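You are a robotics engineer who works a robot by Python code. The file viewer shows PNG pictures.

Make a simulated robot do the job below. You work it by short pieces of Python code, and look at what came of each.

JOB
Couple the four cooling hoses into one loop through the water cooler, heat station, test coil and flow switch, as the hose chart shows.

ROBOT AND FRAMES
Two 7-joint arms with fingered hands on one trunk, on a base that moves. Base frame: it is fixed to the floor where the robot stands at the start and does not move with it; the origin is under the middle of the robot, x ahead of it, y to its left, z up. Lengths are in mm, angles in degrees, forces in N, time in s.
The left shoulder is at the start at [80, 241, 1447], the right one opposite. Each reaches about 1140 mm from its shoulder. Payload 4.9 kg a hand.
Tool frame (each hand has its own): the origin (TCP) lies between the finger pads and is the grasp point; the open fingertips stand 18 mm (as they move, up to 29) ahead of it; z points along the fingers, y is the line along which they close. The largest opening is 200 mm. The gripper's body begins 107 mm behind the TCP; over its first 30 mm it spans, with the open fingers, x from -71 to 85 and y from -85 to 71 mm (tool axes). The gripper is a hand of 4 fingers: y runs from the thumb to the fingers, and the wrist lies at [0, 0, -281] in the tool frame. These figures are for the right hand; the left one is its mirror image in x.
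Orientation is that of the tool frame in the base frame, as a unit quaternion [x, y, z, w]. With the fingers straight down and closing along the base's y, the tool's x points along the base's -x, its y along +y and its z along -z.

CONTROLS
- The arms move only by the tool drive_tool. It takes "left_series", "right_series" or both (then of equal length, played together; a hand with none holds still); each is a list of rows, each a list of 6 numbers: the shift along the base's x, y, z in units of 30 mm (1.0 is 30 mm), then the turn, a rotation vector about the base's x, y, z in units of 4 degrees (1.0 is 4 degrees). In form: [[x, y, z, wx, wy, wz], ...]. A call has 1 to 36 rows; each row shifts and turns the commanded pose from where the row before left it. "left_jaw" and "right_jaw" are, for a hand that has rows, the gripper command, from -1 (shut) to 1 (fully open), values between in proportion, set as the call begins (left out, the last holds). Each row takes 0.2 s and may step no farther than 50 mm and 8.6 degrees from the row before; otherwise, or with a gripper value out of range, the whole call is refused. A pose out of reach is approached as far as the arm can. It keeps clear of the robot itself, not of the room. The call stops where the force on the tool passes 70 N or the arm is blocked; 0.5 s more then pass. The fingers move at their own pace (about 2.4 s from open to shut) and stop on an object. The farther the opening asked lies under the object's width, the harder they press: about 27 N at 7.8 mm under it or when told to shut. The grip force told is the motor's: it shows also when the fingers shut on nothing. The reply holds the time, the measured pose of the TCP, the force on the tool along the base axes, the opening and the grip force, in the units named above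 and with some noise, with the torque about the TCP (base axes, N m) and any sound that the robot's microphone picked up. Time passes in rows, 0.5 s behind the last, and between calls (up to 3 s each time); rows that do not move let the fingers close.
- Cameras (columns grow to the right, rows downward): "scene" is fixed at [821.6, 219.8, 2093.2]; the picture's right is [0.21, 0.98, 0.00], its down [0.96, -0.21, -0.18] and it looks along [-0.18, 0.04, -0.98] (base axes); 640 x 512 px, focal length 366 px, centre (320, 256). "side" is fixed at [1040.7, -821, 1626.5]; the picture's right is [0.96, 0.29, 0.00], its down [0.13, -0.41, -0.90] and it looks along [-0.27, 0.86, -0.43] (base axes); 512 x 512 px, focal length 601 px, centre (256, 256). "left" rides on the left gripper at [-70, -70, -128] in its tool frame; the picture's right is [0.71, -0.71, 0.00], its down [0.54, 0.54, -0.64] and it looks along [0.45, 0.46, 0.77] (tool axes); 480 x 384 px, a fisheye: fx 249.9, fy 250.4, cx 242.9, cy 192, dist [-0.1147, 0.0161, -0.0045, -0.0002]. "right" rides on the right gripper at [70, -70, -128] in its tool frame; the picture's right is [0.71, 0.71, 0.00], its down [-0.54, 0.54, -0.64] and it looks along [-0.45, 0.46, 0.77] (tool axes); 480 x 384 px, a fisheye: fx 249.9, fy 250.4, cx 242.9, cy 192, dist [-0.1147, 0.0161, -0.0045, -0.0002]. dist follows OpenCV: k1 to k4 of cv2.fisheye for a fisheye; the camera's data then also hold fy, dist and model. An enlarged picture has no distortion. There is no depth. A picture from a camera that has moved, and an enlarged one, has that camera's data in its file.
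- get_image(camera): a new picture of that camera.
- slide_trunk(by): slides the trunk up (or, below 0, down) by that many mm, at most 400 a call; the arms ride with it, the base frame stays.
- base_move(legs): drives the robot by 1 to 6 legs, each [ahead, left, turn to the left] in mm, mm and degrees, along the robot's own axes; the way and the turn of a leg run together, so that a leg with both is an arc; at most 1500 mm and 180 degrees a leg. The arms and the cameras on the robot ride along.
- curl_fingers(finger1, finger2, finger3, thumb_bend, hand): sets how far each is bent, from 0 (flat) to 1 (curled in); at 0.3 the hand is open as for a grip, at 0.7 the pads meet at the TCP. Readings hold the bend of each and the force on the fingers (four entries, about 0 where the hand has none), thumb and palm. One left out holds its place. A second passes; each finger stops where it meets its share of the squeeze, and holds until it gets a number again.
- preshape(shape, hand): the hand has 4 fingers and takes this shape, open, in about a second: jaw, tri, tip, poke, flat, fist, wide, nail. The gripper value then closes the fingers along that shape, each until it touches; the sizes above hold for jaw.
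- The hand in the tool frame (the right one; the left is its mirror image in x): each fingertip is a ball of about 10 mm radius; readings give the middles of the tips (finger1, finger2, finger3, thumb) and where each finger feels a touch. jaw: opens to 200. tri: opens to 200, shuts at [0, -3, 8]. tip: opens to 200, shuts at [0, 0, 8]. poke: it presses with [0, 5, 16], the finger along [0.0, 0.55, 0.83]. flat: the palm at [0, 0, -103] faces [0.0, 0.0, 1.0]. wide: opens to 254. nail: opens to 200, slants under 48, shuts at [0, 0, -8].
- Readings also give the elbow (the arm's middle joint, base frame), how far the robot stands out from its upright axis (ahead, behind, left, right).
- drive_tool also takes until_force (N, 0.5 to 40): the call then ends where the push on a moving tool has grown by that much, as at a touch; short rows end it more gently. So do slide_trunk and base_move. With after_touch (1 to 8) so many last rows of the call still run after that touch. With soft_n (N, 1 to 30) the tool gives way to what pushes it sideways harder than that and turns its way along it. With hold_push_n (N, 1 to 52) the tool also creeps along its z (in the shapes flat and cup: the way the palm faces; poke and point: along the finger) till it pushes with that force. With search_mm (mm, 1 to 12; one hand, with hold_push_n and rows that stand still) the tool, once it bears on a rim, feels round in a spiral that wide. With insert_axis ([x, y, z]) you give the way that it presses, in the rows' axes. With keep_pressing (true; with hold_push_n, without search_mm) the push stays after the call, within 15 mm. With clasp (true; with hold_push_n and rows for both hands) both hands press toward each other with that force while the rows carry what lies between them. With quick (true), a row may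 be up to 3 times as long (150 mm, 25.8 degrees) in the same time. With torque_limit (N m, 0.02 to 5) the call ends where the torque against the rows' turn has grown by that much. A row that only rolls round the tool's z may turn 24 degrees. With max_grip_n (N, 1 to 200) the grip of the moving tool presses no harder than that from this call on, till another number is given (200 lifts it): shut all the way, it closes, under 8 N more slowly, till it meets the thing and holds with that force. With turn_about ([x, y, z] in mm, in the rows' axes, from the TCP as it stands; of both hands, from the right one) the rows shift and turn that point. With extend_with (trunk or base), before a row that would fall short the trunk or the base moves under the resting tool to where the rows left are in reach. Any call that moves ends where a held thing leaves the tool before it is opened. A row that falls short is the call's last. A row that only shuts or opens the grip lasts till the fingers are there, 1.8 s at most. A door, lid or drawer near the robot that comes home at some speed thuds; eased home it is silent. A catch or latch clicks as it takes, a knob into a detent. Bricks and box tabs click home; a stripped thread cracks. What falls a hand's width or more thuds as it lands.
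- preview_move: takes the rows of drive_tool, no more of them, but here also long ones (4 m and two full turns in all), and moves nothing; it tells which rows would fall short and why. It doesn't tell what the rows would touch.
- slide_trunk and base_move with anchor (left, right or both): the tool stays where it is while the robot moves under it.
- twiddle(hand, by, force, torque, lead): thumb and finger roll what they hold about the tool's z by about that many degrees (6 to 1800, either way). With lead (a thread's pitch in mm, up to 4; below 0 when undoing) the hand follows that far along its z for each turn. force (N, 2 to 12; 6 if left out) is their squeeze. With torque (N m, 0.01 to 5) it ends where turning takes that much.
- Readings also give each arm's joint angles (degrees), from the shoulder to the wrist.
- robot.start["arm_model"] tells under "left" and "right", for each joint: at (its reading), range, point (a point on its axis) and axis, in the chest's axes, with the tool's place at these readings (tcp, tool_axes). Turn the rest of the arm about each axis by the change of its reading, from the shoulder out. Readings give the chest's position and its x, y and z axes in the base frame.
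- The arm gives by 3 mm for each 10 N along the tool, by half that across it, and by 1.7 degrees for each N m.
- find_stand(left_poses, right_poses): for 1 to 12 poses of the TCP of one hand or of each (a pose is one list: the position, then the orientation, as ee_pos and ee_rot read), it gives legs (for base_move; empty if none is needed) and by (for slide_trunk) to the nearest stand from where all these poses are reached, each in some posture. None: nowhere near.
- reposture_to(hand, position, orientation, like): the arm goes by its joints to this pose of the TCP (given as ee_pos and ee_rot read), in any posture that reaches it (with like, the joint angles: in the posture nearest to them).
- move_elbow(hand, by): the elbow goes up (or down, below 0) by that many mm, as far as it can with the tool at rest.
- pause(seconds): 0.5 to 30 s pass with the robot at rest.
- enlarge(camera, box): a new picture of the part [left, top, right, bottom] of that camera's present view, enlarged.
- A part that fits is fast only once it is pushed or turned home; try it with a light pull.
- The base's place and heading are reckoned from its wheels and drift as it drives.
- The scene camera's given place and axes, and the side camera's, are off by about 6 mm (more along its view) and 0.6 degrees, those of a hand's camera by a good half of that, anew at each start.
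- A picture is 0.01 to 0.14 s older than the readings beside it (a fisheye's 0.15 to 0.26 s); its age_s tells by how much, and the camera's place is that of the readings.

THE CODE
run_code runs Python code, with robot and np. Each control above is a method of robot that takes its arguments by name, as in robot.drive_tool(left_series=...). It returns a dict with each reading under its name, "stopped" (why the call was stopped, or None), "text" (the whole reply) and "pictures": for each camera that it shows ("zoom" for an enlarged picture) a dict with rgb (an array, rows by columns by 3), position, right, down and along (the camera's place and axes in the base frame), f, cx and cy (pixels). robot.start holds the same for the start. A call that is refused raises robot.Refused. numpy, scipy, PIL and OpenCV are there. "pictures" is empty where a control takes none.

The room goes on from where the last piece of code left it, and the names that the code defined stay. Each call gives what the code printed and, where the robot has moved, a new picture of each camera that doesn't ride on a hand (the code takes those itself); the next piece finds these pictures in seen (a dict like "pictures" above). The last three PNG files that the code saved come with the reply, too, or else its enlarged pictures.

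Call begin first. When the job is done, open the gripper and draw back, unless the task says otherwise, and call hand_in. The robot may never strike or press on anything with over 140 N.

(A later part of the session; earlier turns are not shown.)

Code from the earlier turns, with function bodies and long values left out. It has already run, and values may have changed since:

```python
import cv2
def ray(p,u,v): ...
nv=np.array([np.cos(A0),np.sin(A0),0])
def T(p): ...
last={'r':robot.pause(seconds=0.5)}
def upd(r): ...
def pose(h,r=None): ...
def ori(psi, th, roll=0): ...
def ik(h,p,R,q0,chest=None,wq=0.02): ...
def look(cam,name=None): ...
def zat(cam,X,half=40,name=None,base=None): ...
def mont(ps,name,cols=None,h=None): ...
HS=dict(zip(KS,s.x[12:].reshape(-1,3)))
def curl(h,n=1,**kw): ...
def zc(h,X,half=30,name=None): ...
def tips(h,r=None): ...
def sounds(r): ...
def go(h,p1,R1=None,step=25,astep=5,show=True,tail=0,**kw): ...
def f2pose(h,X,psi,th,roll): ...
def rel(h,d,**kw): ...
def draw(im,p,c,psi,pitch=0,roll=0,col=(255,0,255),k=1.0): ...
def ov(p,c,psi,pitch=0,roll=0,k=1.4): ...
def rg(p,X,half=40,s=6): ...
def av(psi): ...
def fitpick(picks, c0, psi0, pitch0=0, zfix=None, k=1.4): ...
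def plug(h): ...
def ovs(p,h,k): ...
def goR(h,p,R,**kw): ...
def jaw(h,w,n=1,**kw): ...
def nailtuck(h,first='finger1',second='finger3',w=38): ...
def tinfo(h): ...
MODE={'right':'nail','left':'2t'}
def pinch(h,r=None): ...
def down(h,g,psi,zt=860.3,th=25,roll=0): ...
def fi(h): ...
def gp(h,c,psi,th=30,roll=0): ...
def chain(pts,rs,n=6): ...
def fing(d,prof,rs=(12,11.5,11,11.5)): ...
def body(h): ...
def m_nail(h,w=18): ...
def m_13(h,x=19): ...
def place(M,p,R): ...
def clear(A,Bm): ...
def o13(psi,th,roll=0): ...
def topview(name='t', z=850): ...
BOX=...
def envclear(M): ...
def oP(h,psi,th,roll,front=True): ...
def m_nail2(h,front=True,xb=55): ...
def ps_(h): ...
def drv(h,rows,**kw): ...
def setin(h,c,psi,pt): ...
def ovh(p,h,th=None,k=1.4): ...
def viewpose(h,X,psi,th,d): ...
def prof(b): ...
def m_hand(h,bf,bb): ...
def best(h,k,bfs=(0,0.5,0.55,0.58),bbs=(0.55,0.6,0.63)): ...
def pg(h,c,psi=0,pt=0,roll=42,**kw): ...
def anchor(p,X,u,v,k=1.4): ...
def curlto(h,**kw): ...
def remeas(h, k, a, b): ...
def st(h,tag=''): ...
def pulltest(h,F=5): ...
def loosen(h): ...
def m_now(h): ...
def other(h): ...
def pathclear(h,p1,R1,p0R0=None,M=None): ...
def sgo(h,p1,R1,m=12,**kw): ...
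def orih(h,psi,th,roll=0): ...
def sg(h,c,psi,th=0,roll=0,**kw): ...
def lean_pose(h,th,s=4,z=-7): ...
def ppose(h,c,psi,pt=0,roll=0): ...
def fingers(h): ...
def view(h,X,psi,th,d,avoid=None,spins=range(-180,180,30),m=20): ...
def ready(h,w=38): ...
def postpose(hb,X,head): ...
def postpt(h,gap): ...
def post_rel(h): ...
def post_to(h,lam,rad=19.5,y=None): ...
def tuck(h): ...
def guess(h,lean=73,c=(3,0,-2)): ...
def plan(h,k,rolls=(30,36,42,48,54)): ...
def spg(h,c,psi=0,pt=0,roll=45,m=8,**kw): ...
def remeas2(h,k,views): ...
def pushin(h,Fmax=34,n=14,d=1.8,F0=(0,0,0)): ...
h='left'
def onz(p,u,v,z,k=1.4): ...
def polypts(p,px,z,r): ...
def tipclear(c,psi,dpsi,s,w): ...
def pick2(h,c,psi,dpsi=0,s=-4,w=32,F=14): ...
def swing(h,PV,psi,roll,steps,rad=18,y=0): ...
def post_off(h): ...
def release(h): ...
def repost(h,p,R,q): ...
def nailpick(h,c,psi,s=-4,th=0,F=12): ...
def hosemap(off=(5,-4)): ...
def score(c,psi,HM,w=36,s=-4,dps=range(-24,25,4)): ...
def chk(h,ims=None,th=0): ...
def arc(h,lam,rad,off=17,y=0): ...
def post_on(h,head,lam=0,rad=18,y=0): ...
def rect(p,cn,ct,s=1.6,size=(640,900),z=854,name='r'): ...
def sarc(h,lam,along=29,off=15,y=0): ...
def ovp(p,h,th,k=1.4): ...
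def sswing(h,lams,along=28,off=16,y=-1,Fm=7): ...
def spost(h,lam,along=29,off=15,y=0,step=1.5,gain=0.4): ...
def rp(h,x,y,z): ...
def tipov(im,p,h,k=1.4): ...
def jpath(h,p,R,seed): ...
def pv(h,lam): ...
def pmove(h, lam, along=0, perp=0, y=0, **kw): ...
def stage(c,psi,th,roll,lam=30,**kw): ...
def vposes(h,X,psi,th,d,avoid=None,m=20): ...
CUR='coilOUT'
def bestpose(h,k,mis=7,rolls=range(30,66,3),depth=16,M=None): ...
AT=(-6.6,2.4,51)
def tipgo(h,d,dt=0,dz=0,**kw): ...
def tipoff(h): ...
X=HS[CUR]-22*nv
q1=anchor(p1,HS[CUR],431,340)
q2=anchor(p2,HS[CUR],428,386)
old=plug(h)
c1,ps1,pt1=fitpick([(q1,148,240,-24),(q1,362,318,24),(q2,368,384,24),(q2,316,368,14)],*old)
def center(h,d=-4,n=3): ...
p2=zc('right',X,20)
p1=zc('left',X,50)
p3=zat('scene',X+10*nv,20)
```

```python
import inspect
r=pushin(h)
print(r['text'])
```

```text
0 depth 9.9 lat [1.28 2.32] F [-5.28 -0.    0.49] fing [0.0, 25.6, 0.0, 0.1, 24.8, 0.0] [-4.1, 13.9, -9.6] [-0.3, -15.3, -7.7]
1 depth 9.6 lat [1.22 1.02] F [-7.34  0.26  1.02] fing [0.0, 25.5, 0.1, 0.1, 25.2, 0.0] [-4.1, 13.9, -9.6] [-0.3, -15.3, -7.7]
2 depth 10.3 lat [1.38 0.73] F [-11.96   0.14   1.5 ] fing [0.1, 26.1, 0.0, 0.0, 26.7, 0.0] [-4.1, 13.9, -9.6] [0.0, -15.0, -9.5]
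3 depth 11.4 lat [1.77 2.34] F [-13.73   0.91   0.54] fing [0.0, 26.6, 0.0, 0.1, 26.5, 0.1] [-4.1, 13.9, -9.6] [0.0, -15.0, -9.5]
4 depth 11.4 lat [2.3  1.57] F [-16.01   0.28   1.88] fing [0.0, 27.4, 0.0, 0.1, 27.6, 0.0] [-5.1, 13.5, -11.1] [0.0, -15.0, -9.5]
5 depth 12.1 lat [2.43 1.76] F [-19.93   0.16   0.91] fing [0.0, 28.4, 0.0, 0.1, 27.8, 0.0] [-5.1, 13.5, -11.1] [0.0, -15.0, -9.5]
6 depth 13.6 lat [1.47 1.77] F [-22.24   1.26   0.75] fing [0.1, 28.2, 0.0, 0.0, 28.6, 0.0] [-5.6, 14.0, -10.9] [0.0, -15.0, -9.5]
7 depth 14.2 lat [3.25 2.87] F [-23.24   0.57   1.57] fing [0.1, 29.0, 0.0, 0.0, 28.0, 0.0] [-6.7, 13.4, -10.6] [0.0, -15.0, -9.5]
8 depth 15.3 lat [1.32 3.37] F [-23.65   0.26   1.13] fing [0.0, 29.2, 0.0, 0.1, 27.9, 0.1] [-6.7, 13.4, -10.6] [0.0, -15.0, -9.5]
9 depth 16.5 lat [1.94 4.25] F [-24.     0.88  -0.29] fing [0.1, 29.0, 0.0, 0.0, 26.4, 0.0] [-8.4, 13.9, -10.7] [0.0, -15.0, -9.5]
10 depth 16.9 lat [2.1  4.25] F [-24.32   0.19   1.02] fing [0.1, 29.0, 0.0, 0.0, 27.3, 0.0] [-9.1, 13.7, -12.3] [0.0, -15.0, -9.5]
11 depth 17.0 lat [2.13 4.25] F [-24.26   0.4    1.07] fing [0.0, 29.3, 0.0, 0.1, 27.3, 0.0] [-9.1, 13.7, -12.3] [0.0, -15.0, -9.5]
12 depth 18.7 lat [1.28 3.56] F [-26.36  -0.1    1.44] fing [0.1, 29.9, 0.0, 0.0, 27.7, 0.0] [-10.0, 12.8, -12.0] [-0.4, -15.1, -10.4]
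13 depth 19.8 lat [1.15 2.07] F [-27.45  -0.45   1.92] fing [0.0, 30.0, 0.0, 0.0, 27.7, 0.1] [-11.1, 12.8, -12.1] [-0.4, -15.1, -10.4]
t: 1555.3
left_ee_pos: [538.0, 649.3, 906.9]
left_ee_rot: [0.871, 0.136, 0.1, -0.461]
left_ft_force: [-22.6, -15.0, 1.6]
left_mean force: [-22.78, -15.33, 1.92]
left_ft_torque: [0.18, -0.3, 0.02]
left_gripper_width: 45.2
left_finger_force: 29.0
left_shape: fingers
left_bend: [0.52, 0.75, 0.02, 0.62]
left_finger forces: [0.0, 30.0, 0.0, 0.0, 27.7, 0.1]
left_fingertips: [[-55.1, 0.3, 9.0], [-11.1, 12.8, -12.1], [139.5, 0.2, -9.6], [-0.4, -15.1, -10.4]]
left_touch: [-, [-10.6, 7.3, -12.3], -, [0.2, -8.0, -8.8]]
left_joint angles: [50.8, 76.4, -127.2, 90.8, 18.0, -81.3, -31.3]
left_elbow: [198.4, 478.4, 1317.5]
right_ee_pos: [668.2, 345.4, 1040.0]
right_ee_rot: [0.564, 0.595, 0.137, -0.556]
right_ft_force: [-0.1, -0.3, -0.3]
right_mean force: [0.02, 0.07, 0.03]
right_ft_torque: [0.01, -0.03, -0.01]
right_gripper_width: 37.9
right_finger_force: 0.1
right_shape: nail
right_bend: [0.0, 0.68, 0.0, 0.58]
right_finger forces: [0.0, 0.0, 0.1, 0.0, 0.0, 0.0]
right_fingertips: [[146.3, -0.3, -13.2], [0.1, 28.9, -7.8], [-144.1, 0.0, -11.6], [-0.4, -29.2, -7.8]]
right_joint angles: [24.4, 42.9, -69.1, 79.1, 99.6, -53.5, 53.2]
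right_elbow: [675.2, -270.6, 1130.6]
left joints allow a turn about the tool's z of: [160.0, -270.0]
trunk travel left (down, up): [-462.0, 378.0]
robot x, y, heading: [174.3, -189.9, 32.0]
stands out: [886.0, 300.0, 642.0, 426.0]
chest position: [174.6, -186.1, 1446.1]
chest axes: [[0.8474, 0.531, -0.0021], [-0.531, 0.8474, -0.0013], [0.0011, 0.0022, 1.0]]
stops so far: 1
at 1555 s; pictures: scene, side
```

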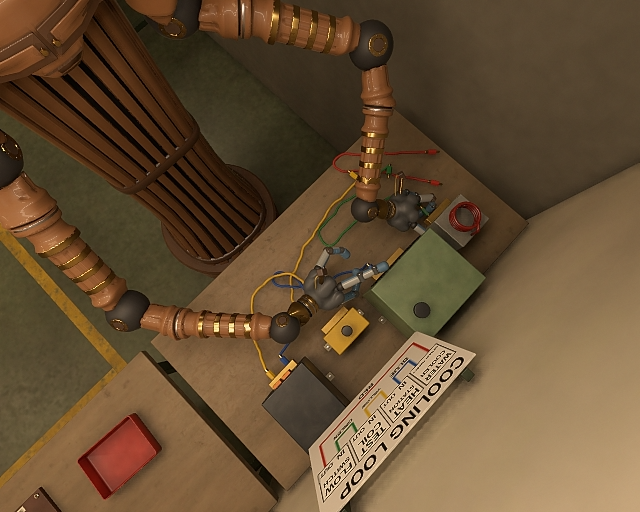

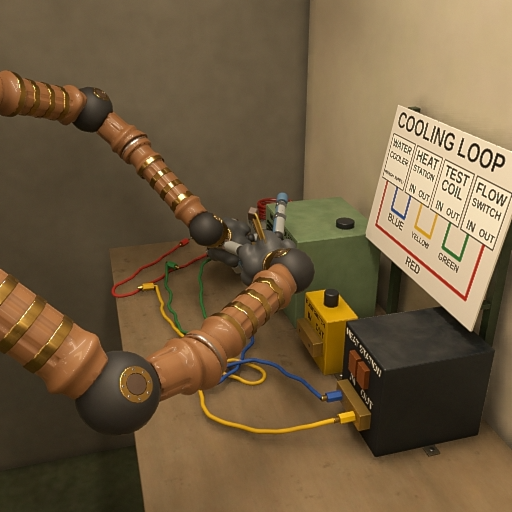

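```python
p1=zc('left',HS[CUR]-10*nv,50);p2=zc('right',HS[CUR]-10*nv,40)
mont([cv2.resize(p1['rgb'],(800,800)),cv2.resize(p2['rgb'],(800,800))],'a',cols=2)
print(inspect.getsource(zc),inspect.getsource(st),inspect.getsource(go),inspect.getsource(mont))
```

```text
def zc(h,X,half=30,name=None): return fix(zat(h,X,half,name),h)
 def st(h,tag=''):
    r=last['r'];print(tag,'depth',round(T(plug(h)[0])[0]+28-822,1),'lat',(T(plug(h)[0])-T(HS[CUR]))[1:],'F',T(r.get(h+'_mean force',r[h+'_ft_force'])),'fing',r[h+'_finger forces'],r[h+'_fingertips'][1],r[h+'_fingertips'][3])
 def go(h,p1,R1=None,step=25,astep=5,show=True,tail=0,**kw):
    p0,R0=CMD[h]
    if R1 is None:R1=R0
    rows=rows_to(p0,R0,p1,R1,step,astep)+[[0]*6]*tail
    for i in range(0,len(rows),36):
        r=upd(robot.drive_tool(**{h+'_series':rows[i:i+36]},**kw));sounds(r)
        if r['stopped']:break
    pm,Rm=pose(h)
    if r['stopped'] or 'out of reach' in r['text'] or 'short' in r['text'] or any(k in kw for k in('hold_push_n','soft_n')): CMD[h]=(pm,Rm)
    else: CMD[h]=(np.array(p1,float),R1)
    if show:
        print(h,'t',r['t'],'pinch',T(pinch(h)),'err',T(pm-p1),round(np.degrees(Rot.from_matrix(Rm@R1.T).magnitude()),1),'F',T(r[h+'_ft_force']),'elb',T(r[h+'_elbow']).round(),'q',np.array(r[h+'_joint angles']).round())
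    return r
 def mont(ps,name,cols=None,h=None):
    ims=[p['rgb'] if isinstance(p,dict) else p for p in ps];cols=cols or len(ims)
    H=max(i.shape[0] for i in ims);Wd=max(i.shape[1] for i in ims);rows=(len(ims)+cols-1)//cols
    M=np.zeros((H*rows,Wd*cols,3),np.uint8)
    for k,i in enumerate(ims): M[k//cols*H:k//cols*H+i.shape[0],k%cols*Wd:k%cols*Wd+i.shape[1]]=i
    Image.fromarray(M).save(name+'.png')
at 1555 s; pictures: a.png
```

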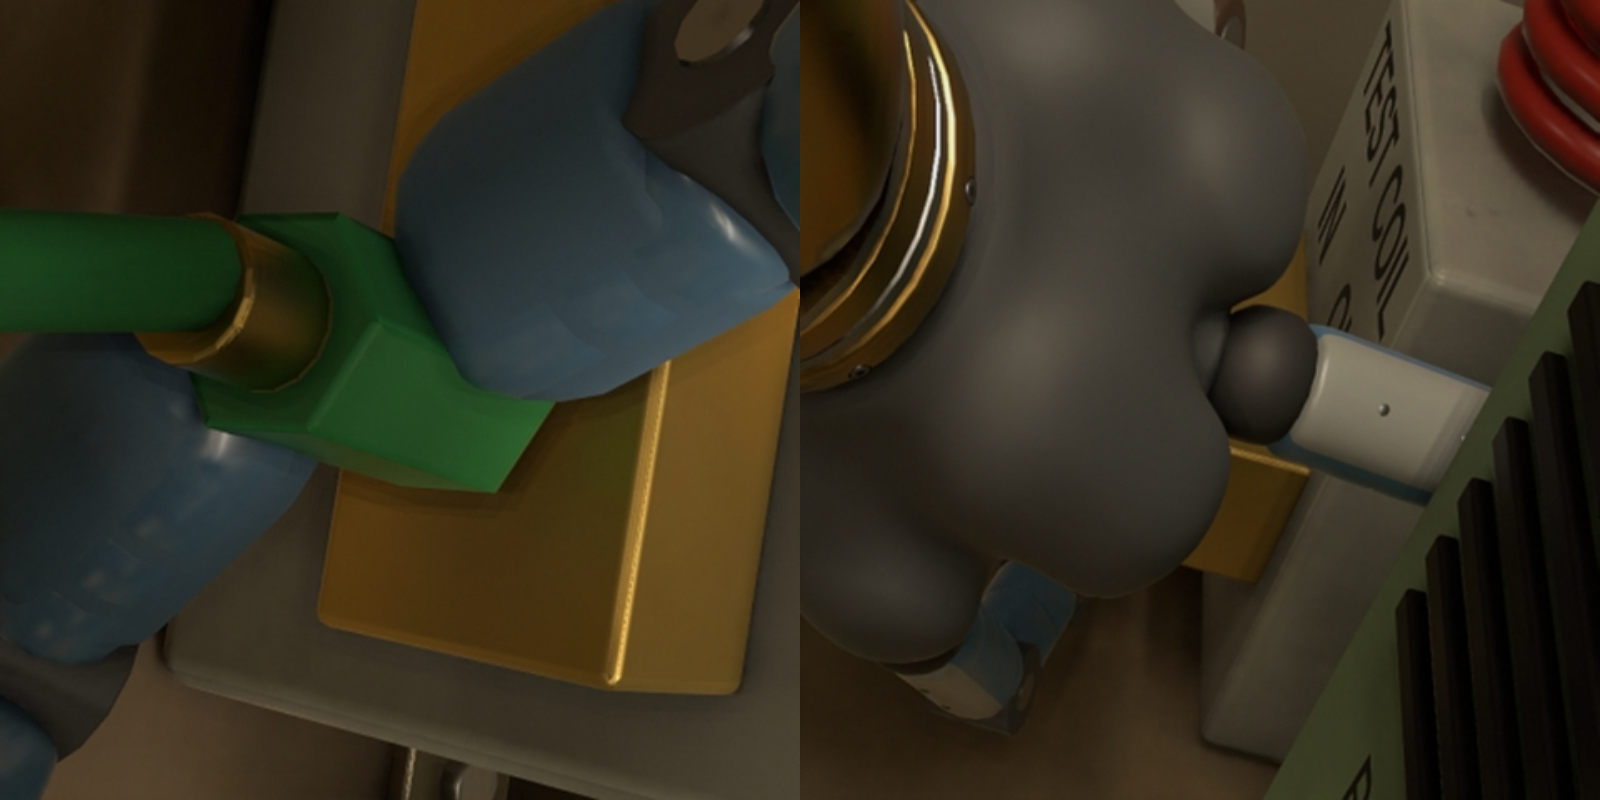

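```python
r=pushin(h,Fmax=35,n=8)
p1=zc('left',HS[CUR]-10*nv,50)
mont([cv2.resize(p1['rgb'],(800,800))],'a',cols=1)
```

```text
0 depth 20.2 lat [2.32 3.57] F [-28.51  -0.5    1.48] fing [0.1, 30.3, 0.1, 0.0, 27.5, 0.0] [-11.1, 13.3, -12.8] [-0.4, -15.1, -10.4]
1 depth 20.9 lat [0.58 3.67] F [-28.1   -0.62   0.9 ] fing [0.0, 30.2, 0.1, 0.1, 27.0, 0.0] [-12.7, 12.7, -12.6] [0.6, -14.1, -10.3]
2 depth 21.7 lat [1.98 2.97] F [-28.72  -1.15  -0.14] fing [0.1, 31.0, 0.0, 0.0, 25.8, 0.0] [-13.9, 12.5, -13.1] [0.6, -14.1, -10.3]
3 depth 23.6 lat [1.53 1.97] F [-31.82  -1.49   0.98] fing [0.0, 31.1, 0.0, 0.0, 27.2, 0.0] [-14.2, 13.7, -13.9] [0.6, -14.1, -10.3]
4 depth 24.0 lat [1.09 2.47] F [-31.93  -0.22   0.18] fing [0.0, 30.4, 0.1, 0.0, 26.0, 0.0] [-14.2, 13.7, -13.9] [0.6, -14.1, -10.3]
5 depth 24.5 lat [0.98 2.48] F [-31.54   0.16  -0.61] fing [0.0, 29.9, 0.4, 0.0, 25.8, 0.1] [-15.5, 12.4, -13.8] [0.6, -14.1, -10.3]
6 depth 26.6 lat [1.15 1.96] F [-33.6    0.01  -0.01] fing [0.1, 30.7, 0.3, 0.0, 25.5, 0.1] [-15.5, 12.4, -13.8] [0.6, -14.1, -10.3]
7 depth 27.0 lat [1.74 1.86] F [-35.57   0.2    0.14] fing [0.1, 31.0, 0.9, 0.0, 25.4, 0.0] [-16.0, 12.5, -13.7] [0.6, -14.1, -10.3]
at 1563 s; pictures: scene, side, a.png
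```

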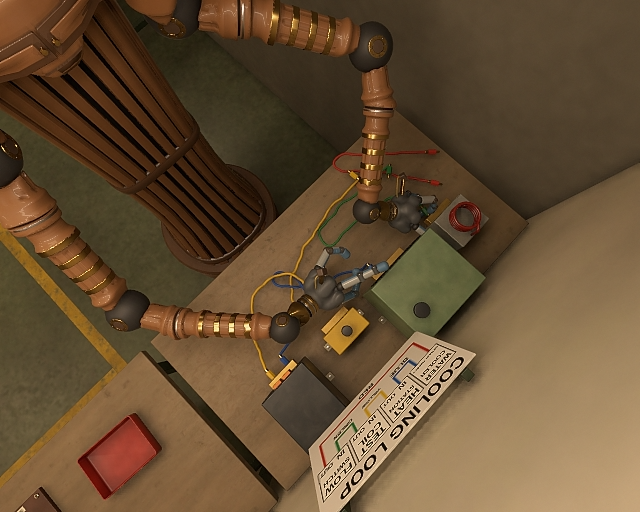

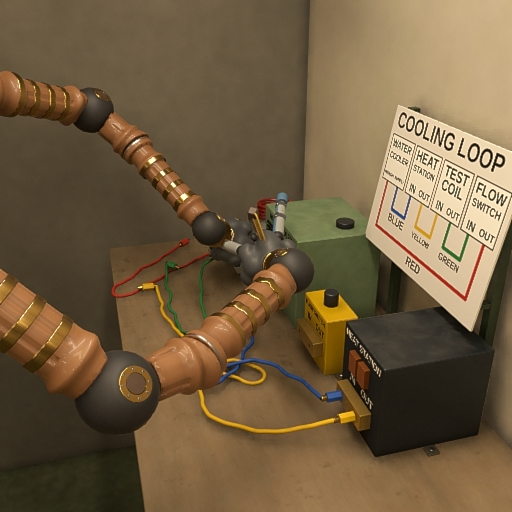

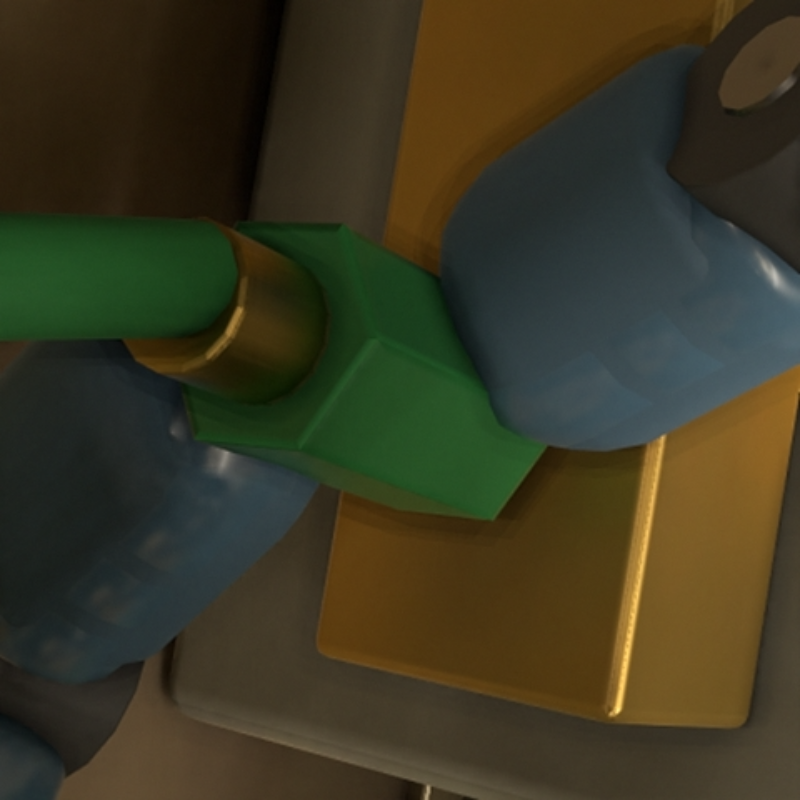

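```python
for i in range(6):
    Fn=T(last['r'].get(h+'_mean force',last['r'][h+'_ft_force']))[0]
    if Fn>-5:break
    rel(h,[-min(4,-Fn*0.25),0,0],step=1.5,tail=2,show=False);st(h,'back')
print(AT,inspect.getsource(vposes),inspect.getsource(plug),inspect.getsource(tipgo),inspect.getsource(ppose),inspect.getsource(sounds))
p1=zc('left',HS[CUR]-10*nv,50)
mont([cv2.resize(p1['rgb'],(800,800))],'a',cols=1)
```

```text
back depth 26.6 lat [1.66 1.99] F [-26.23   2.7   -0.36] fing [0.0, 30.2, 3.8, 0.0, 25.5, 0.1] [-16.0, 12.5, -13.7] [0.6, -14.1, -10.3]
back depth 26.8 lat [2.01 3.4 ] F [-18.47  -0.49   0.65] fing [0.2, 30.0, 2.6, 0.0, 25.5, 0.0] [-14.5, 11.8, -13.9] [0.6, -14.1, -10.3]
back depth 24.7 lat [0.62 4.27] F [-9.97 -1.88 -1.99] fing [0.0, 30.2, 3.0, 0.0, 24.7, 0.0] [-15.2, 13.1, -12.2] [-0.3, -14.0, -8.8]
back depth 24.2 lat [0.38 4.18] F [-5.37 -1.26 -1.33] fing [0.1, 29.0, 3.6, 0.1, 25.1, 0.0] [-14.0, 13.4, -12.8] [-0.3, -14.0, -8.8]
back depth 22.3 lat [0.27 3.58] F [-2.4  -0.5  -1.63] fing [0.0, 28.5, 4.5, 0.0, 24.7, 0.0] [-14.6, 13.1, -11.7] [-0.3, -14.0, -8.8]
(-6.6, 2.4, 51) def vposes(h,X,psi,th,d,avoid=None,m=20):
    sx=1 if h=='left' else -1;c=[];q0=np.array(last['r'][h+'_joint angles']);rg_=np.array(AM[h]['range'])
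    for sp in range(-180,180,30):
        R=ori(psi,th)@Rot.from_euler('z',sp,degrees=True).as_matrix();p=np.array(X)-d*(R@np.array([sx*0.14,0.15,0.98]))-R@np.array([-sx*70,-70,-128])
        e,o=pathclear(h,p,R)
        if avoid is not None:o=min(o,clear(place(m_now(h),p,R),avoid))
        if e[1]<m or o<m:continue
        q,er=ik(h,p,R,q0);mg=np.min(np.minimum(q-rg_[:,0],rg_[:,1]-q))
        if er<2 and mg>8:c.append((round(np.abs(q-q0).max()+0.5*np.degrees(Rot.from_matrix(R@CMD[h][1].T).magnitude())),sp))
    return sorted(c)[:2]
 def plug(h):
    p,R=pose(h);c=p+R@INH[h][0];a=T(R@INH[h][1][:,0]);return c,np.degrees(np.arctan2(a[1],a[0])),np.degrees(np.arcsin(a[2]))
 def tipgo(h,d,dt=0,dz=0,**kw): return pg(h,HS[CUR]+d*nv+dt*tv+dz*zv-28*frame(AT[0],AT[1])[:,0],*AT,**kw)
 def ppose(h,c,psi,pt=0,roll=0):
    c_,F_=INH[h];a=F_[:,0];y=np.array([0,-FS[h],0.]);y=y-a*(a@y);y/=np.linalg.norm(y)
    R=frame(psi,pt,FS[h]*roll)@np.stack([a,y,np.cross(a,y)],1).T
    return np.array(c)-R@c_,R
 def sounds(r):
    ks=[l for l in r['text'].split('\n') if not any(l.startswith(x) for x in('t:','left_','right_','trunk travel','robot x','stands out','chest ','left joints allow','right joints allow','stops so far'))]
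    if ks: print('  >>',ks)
at 1568 s; pictures: scene, side, a.png
```

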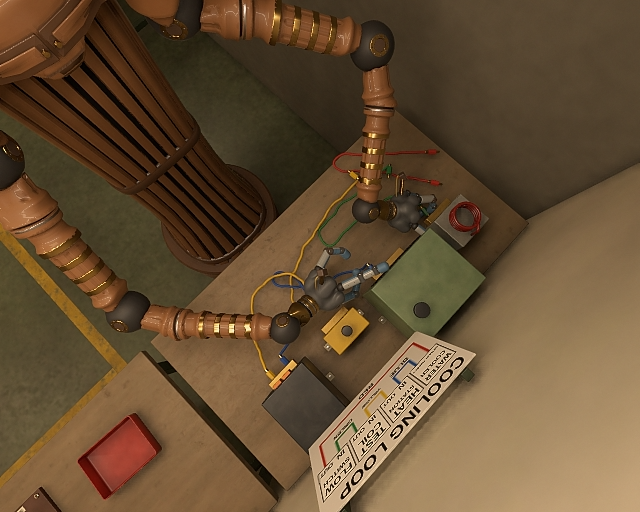

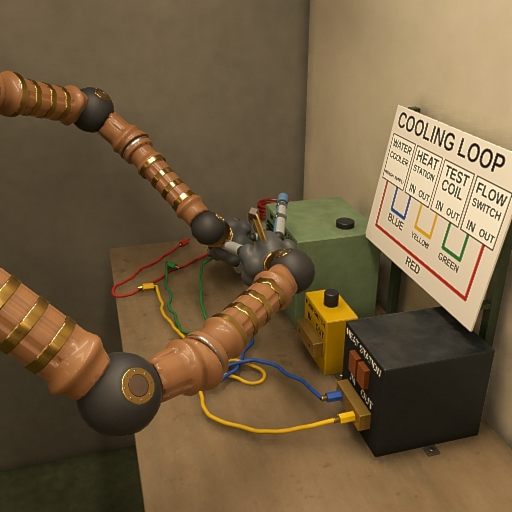

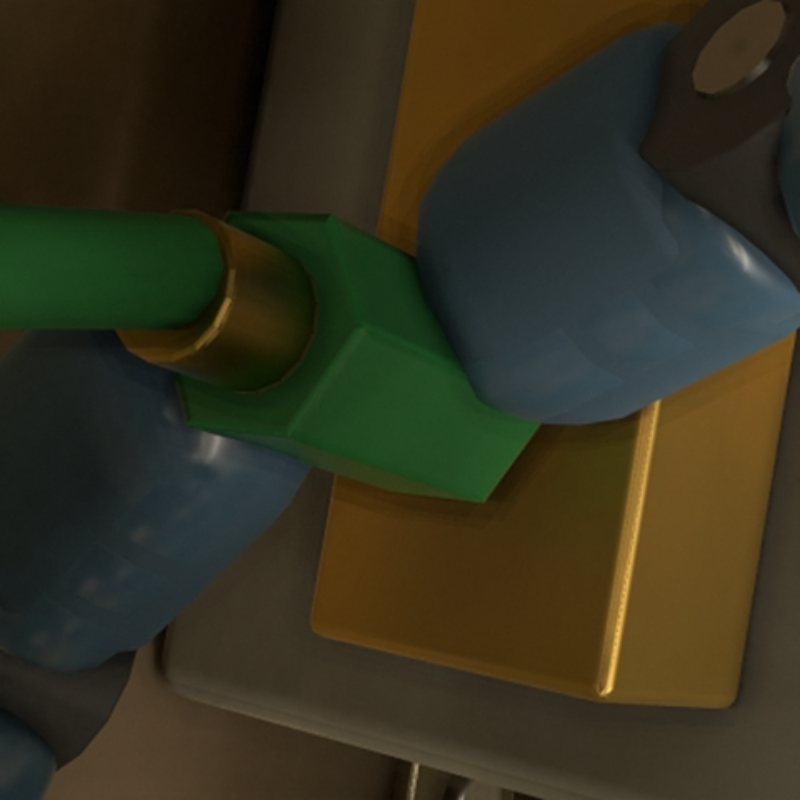

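```python
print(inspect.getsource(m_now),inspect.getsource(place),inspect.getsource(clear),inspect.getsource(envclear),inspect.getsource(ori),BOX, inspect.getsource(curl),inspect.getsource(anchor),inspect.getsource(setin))
M=place(m_now(h),*pose(h))
print(type(M), np.array(M[0]).shape if isinstance(M,tuple) else M.shape)
print(envclear(M))
```

```text
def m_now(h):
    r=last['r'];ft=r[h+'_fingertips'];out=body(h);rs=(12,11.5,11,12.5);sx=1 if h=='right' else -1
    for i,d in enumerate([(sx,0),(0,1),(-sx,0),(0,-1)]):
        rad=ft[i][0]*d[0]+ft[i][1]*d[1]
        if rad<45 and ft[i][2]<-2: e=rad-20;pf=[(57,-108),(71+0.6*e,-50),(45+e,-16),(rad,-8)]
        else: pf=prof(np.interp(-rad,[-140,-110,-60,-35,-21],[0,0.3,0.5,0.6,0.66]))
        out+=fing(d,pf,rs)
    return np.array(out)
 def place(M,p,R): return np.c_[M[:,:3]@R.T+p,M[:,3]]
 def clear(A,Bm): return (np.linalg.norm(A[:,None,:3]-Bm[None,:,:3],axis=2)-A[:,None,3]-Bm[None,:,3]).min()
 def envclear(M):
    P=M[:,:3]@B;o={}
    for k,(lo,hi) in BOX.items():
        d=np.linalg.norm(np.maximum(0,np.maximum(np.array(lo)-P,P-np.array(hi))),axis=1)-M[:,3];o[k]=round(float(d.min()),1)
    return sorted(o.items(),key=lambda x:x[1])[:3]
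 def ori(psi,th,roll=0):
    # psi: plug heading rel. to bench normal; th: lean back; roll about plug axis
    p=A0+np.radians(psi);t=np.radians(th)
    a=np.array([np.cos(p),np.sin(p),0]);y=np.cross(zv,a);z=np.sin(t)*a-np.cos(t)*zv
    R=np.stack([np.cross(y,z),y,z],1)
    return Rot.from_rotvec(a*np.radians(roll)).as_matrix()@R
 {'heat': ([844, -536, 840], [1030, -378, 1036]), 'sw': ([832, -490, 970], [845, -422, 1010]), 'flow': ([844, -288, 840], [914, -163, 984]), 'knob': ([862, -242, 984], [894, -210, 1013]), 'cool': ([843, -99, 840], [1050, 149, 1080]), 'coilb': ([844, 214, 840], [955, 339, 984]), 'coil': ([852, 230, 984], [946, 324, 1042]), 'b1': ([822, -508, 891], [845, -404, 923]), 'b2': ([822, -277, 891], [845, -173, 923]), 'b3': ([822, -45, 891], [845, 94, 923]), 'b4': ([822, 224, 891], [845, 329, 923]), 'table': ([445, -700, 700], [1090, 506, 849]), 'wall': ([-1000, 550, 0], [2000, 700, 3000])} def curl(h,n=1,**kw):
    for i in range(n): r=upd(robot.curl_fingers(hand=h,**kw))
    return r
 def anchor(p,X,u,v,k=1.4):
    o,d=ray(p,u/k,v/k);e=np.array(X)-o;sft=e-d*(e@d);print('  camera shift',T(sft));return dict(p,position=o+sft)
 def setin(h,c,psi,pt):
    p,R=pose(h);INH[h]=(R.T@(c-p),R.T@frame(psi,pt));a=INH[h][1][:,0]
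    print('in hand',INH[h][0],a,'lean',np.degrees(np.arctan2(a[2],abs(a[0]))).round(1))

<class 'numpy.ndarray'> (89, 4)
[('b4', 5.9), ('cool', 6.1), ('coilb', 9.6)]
at 1568 s; pictures: none, as the robot has not moved
```

```python
X=HS[CUR]-6*nv
def los(X,psi,th,M,d=250):
    z=ori(psi,th)[:,2];s=np.arange(12,d,4.)[:,None];P=X-s*z
    return clear(np.c_[P,np.zeros(len(P))],M)
for th in (60,70,76,82,88):
    print(th,[(psi,round(los(X,psi,th,M))) for psi in (40,50,60,70,75,80,85)])
p1=zc('left',HS[CUR]-10*nv,50)
k=800/p1['rgb'].shape[0]
print(k,T(p1['position']))
def onplane(p,u,v,n0,k):
    o,d=ray(p,u/k,v/k);s=(n0-T(o)[0])/T(d)[0];return T(o+s*d)
for nm,(u,v) in dict(bl=(313,632),br=(603,696),hexf=(485,500),hexf2=(540,425),hexr=(292,437),hexr2=(363,325),hexr3=(187,424)).items():
    print(nm,[onplane(p1,u,v,n0,k).round(1) for n0 in (822,816,794)])
```

```text
60 [(40, -17), (50, -31), (60, -15), (70, -22), (75, -15), (80, -5), (85, 3)]
70 [(40, -20), (50, -15), (60, -21), (70, -8), (75, -4), (80, 1), (85, 2)]
76 [(40, -17), (50, -22), (60, -13), (70, -4), (75, 0), (80, 1), (85, 2)]
82 [(40, -6), (50, -8), (60, -9), (70, -2), (75, -1), (80, 0), (85, 1)]
88 [(40, -8), (50, -6), (60, -10), (70, -2), (75, -1), (80, -1), (85, 0)]
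1.6666666666666667 [ 686.62  239.72 1010.45]
bl [array([822. , 226.1, 889. ]), array([816. , 226.7, 894.4]), array([794. , 228.9, 914.1])]
br [array([822. , 226.5, 922.1]), array([816. , 227.1, 926. ]), array([794. , 229.3, 940.4])]
hexf [array([822. , 241. , 906.5]), array([816. , 240.9, 911.1]), array([794. , 240.7, 928. ])]
hexf2 [array([822. , 248.2, 911.1]), array([816. , 247.9, 915.5]), array([794. , 246.5, 931.6])]
hexr [array([822. , 243.9, 881.9]), array([816. , 243.8, 887.6]), array([794. , 243.1, 908.5])]
hexr2 [array([822. , 255.5, 888.6]), array([816. , 254.8, 894. ]), array([794. , 252.2, 913.8])]
hexr3 [array([822. , 243.6, 867.1]), array([816. , 243.5, 873.5]), array([794. , 242.8, 896.8])]
at 1568 s; pictures: 1867_zoom.png
```

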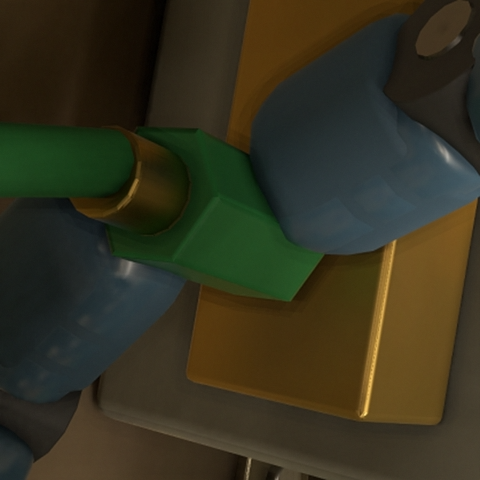

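```python
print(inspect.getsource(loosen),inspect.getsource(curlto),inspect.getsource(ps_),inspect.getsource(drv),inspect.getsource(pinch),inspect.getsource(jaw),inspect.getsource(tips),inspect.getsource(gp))
r=upd(robot.pause(seconds=0.5));print(r['left_touch'],r['left_fingertips'],r['left_bend'],r['left_finger forces'],r['left_ft_torque'])
p,R=pose(h);print(T(pinch(h)),[T(R[:,i]) for i in range(3)],[T(x) for x in tips(h)])
tc=r['left_touch']
for x in tc:
    try:print(T(p+R@np.array(x,float)))
    except Exception as e:print(x)
```

```text
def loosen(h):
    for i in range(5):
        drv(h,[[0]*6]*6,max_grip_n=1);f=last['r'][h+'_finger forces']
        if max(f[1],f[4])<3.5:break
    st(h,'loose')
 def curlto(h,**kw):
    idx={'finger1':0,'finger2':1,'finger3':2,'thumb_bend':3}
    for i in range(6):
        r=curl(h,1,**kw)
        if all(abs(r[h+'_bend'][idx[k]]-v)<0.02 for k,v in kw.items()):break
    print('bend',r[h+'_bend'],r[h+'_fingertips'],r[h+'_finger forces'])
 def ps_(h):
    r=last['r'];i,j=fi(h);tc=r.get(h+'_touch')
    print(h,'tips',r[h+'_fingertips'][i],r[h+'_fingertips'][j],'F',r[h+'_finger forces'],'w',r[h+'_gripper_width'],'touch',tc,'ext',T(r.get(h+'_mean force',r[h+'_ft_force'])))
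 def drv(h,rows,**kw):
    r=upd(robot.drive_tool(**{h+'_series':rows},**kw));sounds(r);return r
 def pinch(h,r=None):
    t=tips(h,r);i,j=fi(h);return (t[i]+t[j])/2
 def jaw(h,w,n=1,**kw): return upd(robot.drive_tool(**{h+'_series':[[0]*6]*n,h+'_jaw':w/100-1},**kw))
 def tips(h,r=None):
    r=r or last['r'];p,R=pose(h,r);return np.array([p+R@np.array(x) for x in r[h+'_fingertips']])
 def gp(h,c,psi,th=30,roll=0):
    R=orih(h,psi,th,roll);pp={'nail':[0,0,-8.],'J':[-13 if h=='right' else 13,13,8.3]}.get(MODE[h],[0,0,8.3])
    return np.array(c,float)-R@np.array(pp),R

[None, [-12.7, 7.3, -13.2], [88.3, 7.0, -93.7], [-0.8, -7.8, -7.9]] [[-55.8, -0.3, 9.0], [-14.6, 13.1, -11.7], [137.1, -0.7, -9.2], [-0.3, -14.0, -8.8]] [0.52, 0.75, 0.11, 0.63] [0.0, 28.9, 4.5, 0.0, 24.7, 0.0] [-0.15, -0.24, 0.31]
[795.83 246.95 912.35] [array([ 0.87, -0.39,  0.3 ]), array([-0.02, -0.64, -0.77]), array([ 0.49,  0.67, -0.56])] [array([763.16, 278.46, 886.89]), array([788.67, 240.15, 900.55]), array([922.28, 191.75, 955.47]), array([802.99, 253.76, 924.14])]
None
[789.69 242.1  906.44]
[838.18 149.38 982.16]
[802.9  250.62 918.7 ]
at 1568 s; pictures: scene, side
```

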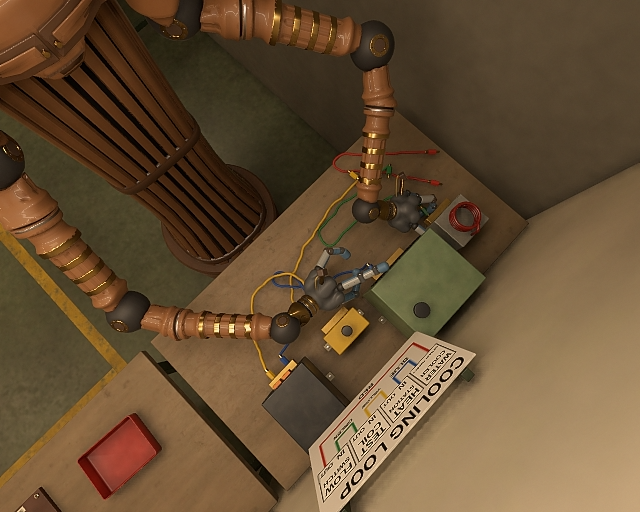

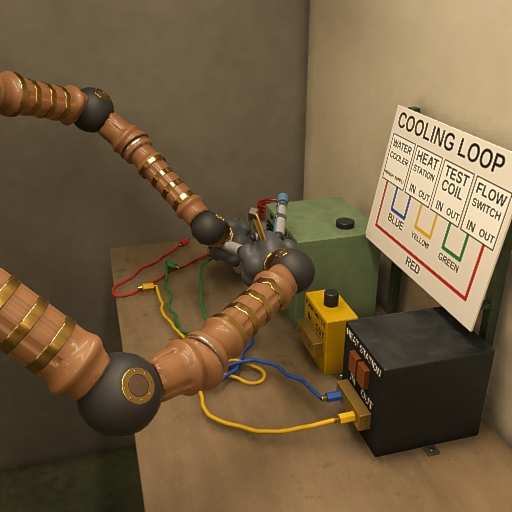

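```python
a=look('left');b=look('right');c=zat('scene',pinch(h),130)
mont([cv2.resize(a['rgb'],(900,720)),cv2.resize(c['rgb'],(720,720))],'a',cols=2)
# candidate regrips
for lean in (40,45,50,55,60):
    for ro in (36,42,48,51):
        p,R=gp(h,HS[CUR]-26*nv,0,lean,ro)
        p2,R2=gp(h,HS[CUR]-16*nv,0,lean,ro)
        q,e=ik(h,p,R,np.array(last['r'][h+'_joint angles']))
        print(lean,ro,envclear(place(m_now(h),p,R))[:2],envclear(place(m_now(h),p2,R2))[:2],q.round(),round(e,1))
print(MODE,[T(x) for x in gp(h,HS[CUR]-26*nv,0,30,51)[1].T])
```

```text
40 36 [('table', 6.6), ('coilb', 7.4)] [('b4', 3.5), ('table', 6.6)] [  62.   76. -127.   97.    9.  -65.  -25.] 0.0
40 42 [('table', 9.7), ('b4', 13.5)] [('b4', 3.5), ('table', 9.7)] [  59.   76. -129.   96.    7.  -70.  -25.] 0.0
40 48 [('cool', 10.5), ('table', 13.3)] [('b4', 3.5), ('cool', 9.2)] [  56.   76. -131.   95.    5.  -75.  -25.] 0.0
40 51 [('cool', 7.1), ('b4', 13.5)] [('b4', 3.5), ('cool', 5.7)] [  54.   76. -132.   94.    5.  -77.  -25.] 0.0
45 36 [('table', 4.4), ('coilb', 12.6)] [('b4', 3.5), ('table', 4.4)] [  64.   75. -128.   98.    2.  -62.  -22.] 0.0
45 42 [('table', 7.8), ('b4', 13.5)] [('b4', 3.5), ('table', 7.8)] [  61.   76. -131.   97.    0.  -67.  -22.] 0.0
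45 48 [('cool', 8.6), ('table', 11.5)] [('b4', 3.5), ('cool', 7.8)] [  58.   76. -133.   96.   -1.  -72.  -22.] 0.0
45 51 [('cool', 5.1), ('table', 13.2)] [('b4', 3.5), ('cool', 4.2)] [  56.   76. -134.   95.   -1.  -75.  -22.] 0.0
50 36 [('table', 2.6), ('b4', 13.5)] [('table', 2.6), ('b4', 3.5)] [  66.   75. -130.   98.   -6.  -60.  -18.] 0.0
50 42 [('table', 6.1), ('b4', 13.5)] [('b4', 3.5), ('table', 6.1)] [  62.   75. -132.   97.   -7.  -65.  -18.] 0.0
50 48 [('cool', 6.2), ('table', 10.0)] [('b4', 3.5), ('cool', 5.9)] [  59.   76. -135.   96.   -8.  -70.  -19.] 0.0
50 51 [('cool', 2.6), ('table', 11.5)] [('cool', 2.3), ('b4', 3.5)] [  58.   76. -136.   95.   -8.  -72.  -19.] 0.0
55 36 [('table', 1.1), ('b4', 13.5)] [('table', 1.1), ('b4', 3.5)] [  67.   74. -132.   97.  -14.  -58.  -14.] 0.0
55 42 [('table', 4.7), ('cool', 9.3)] [('b4', 3.5), ('table', 4.7)] [  64.   75. -134.   97.  -15.  -63.  -14.] 0.0
55 48 [('cool', 0.9), ('table', 8.8)] [('cool', 0.9), ('b4', 3.5)] [  60.   76. -137.   96.  -15.  -68.  -15.] 0.0
55 51 [('cool', -2.9), ('table', 9.7)] [('cool', -2.9), ('b4', 3.5)] [  59.   76. -138.   95.  -15.  -70.  -15.] 0.0
60 36 [('table', -0.1), ('b4', 13.5)] [('table', -0.1), ('b4', 3.5)] [  68.   73. -134.   96.  -23.  -56.   -8.] 0.0
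60 42 [('table', 3.6), ('cool', 5.0)] [('b4', 3.5), ('table', 3.6)] [  64.   75. -137.   96.  -22.  -61.   -9.] 0.0
60 48 [('cool', -3.8), ('table', 7.8)] [('cool', -3.8), ('b4', 3.5)] [  61.   76. -139.   95.  -22.  -66.  -10.] 0.0
60 51 [('cool', -7.9), ('table', 7.8)] [('cool', -7.9), ('b4', 3.5)] [  60.   76. -141.   94.  -22.  -69.  -11.] 0.0
{'right': 'nail', 'left': 'nail'} [array([ 0.87, -0.39,  0.31]), array([-0.  , -0.63, -0.78]), array([ 0.5 ,  0.67, -0.55])]
at 1568 s; pictures: a.png
```

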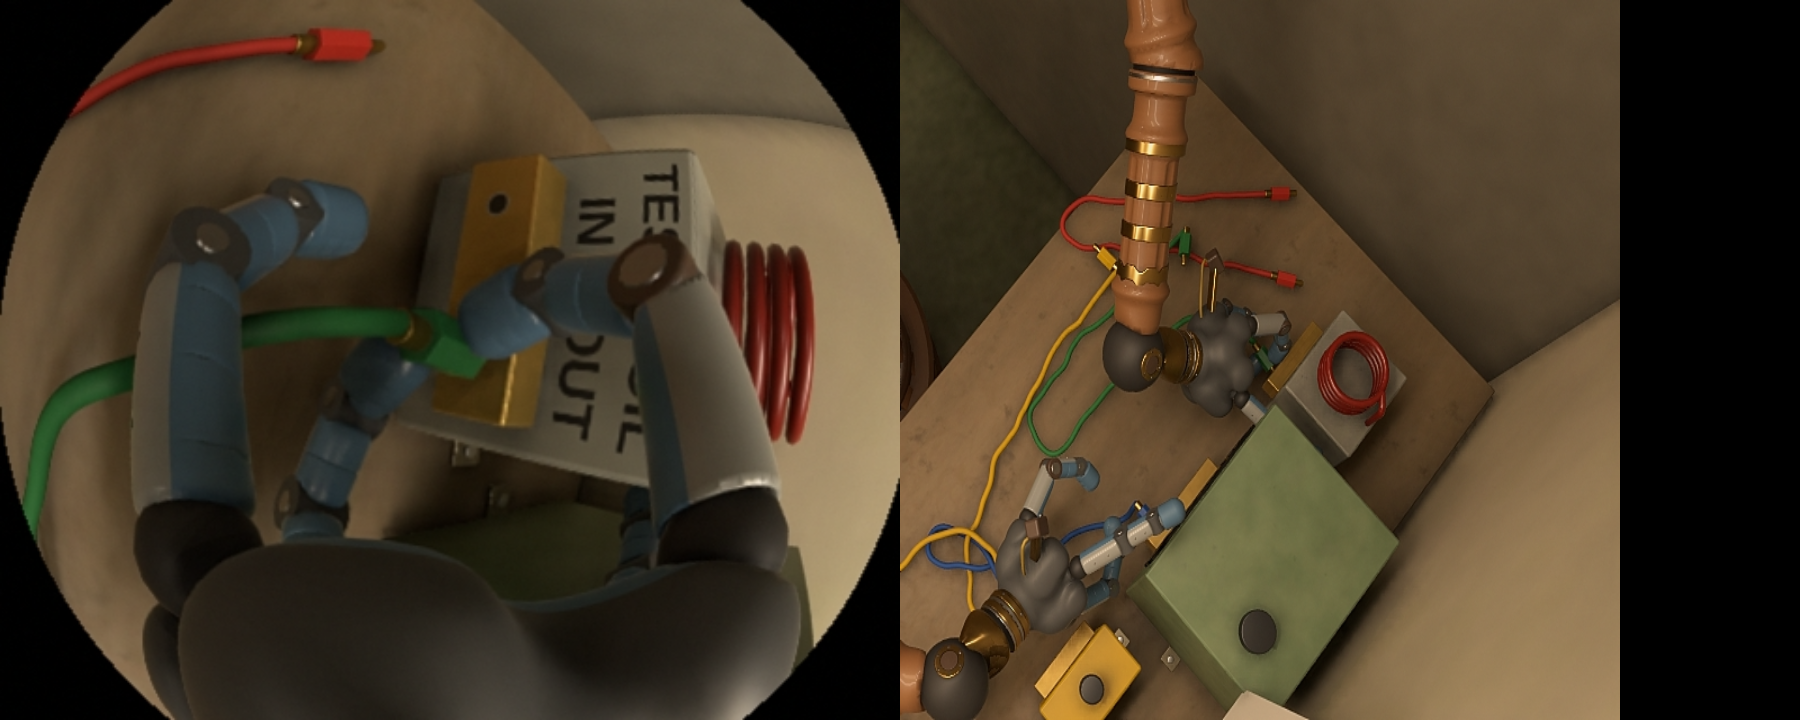

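```python
ims=[]
rel(h,[1,0,0],step=1,tail=1,show=False)
loosen(h);ps_(h)
ims.append(zc('left',HS[CUR]-10*nv,50))
print([T(x) for x in tips(h)])
mont([cv2.resize(i['rgb'],(700,700)) for i in ims],'a')
```

```text
loose depth 22.6 lat [0.23 3.77] F [-5.2  -0.96 -1.82] fing [0.0, 13.9, 4.4, 0.0, 9.8, 0.0] [-14.5, 14.9, -11.0] [-0.3, -14.0, -8.8]
left tips [-14.5, 14.9, -11.0] [-0.3, -14.0, -8.8] F [0.0, 13.9, 4.4, 0.0, 9.8, 0.0] w 45.0 touch [None, [-14.3, 7.4, -13.3], [87.6, 6.4, -92.5], [0.0, -7.2, -7.9]] ext [-5.2  -0.96 -1.82]
[array([763.4 , 278.5 , 887.04]), array([789.25, 239.43, 898.95]), array([922.47, 191.55, 955.43]), array([803.26, 253.77, 924.25])]
at 1575 s; pictures: scene, side, a.png
```

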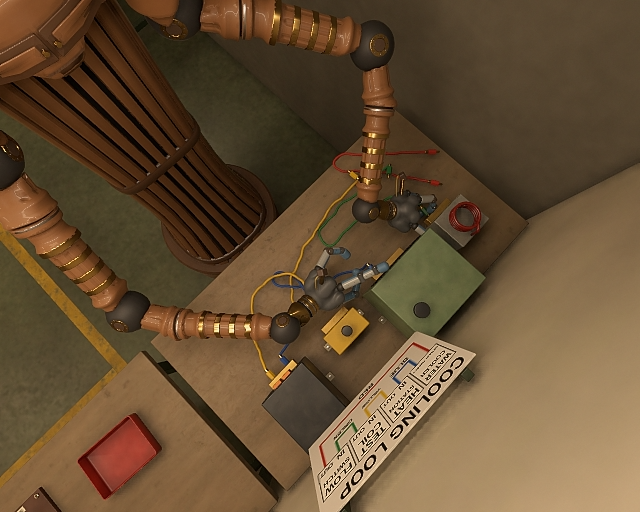

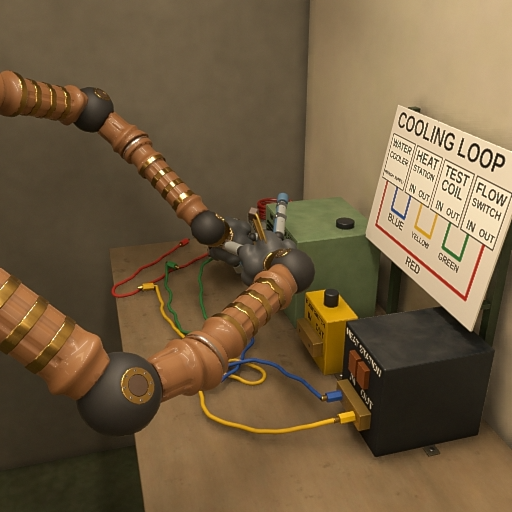

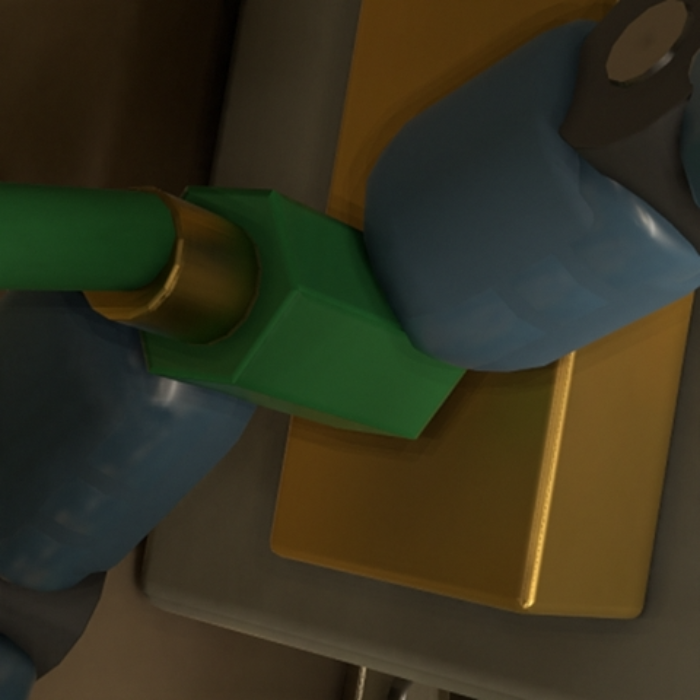

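```python
ims=[]
loosen(h);ps_(h)
ims.append(zc('left',HS[CUR]-10*nv,50))
print([T(x) for x in tips(h)],last['r']['left_bend'])
mont([cv2.resize(i['rgb'],(700,700)) for i in ims],'a')
```

```text
loose depth 22.6 lat [0.45 3.97] F [-5.16 -0.66 -0.94] fing [0.1, 9.7, 3.8, 0.0, 6.7, 0.0] [-14.9, 15.8, -11.6] [-0.3, -14.0, -8.8]
left tips [-14.9, 15.8, -11.6] [-0.3, -14.0, -8.8] F [0.1, 9.7, 3.8, 0.0, 6.7, 0.0] w 44.8 touch [None, [-14.0, 9.5, -12.3], [87.4, 6.7, -93.4], [-1.3, -7.1, -8.0]] ext [-5.16 -0.66 -0.94]
[array([763.44, 278.75, 887.24]), array([788.64, 238.85, 898.62]), array([922.46, 191.72, 955.65]), array([803.26, 253.96, 924.45])] [0.52, 0.74, 0.11, 0.63]
at 1582 s; pictures: scene, side, a.png
```

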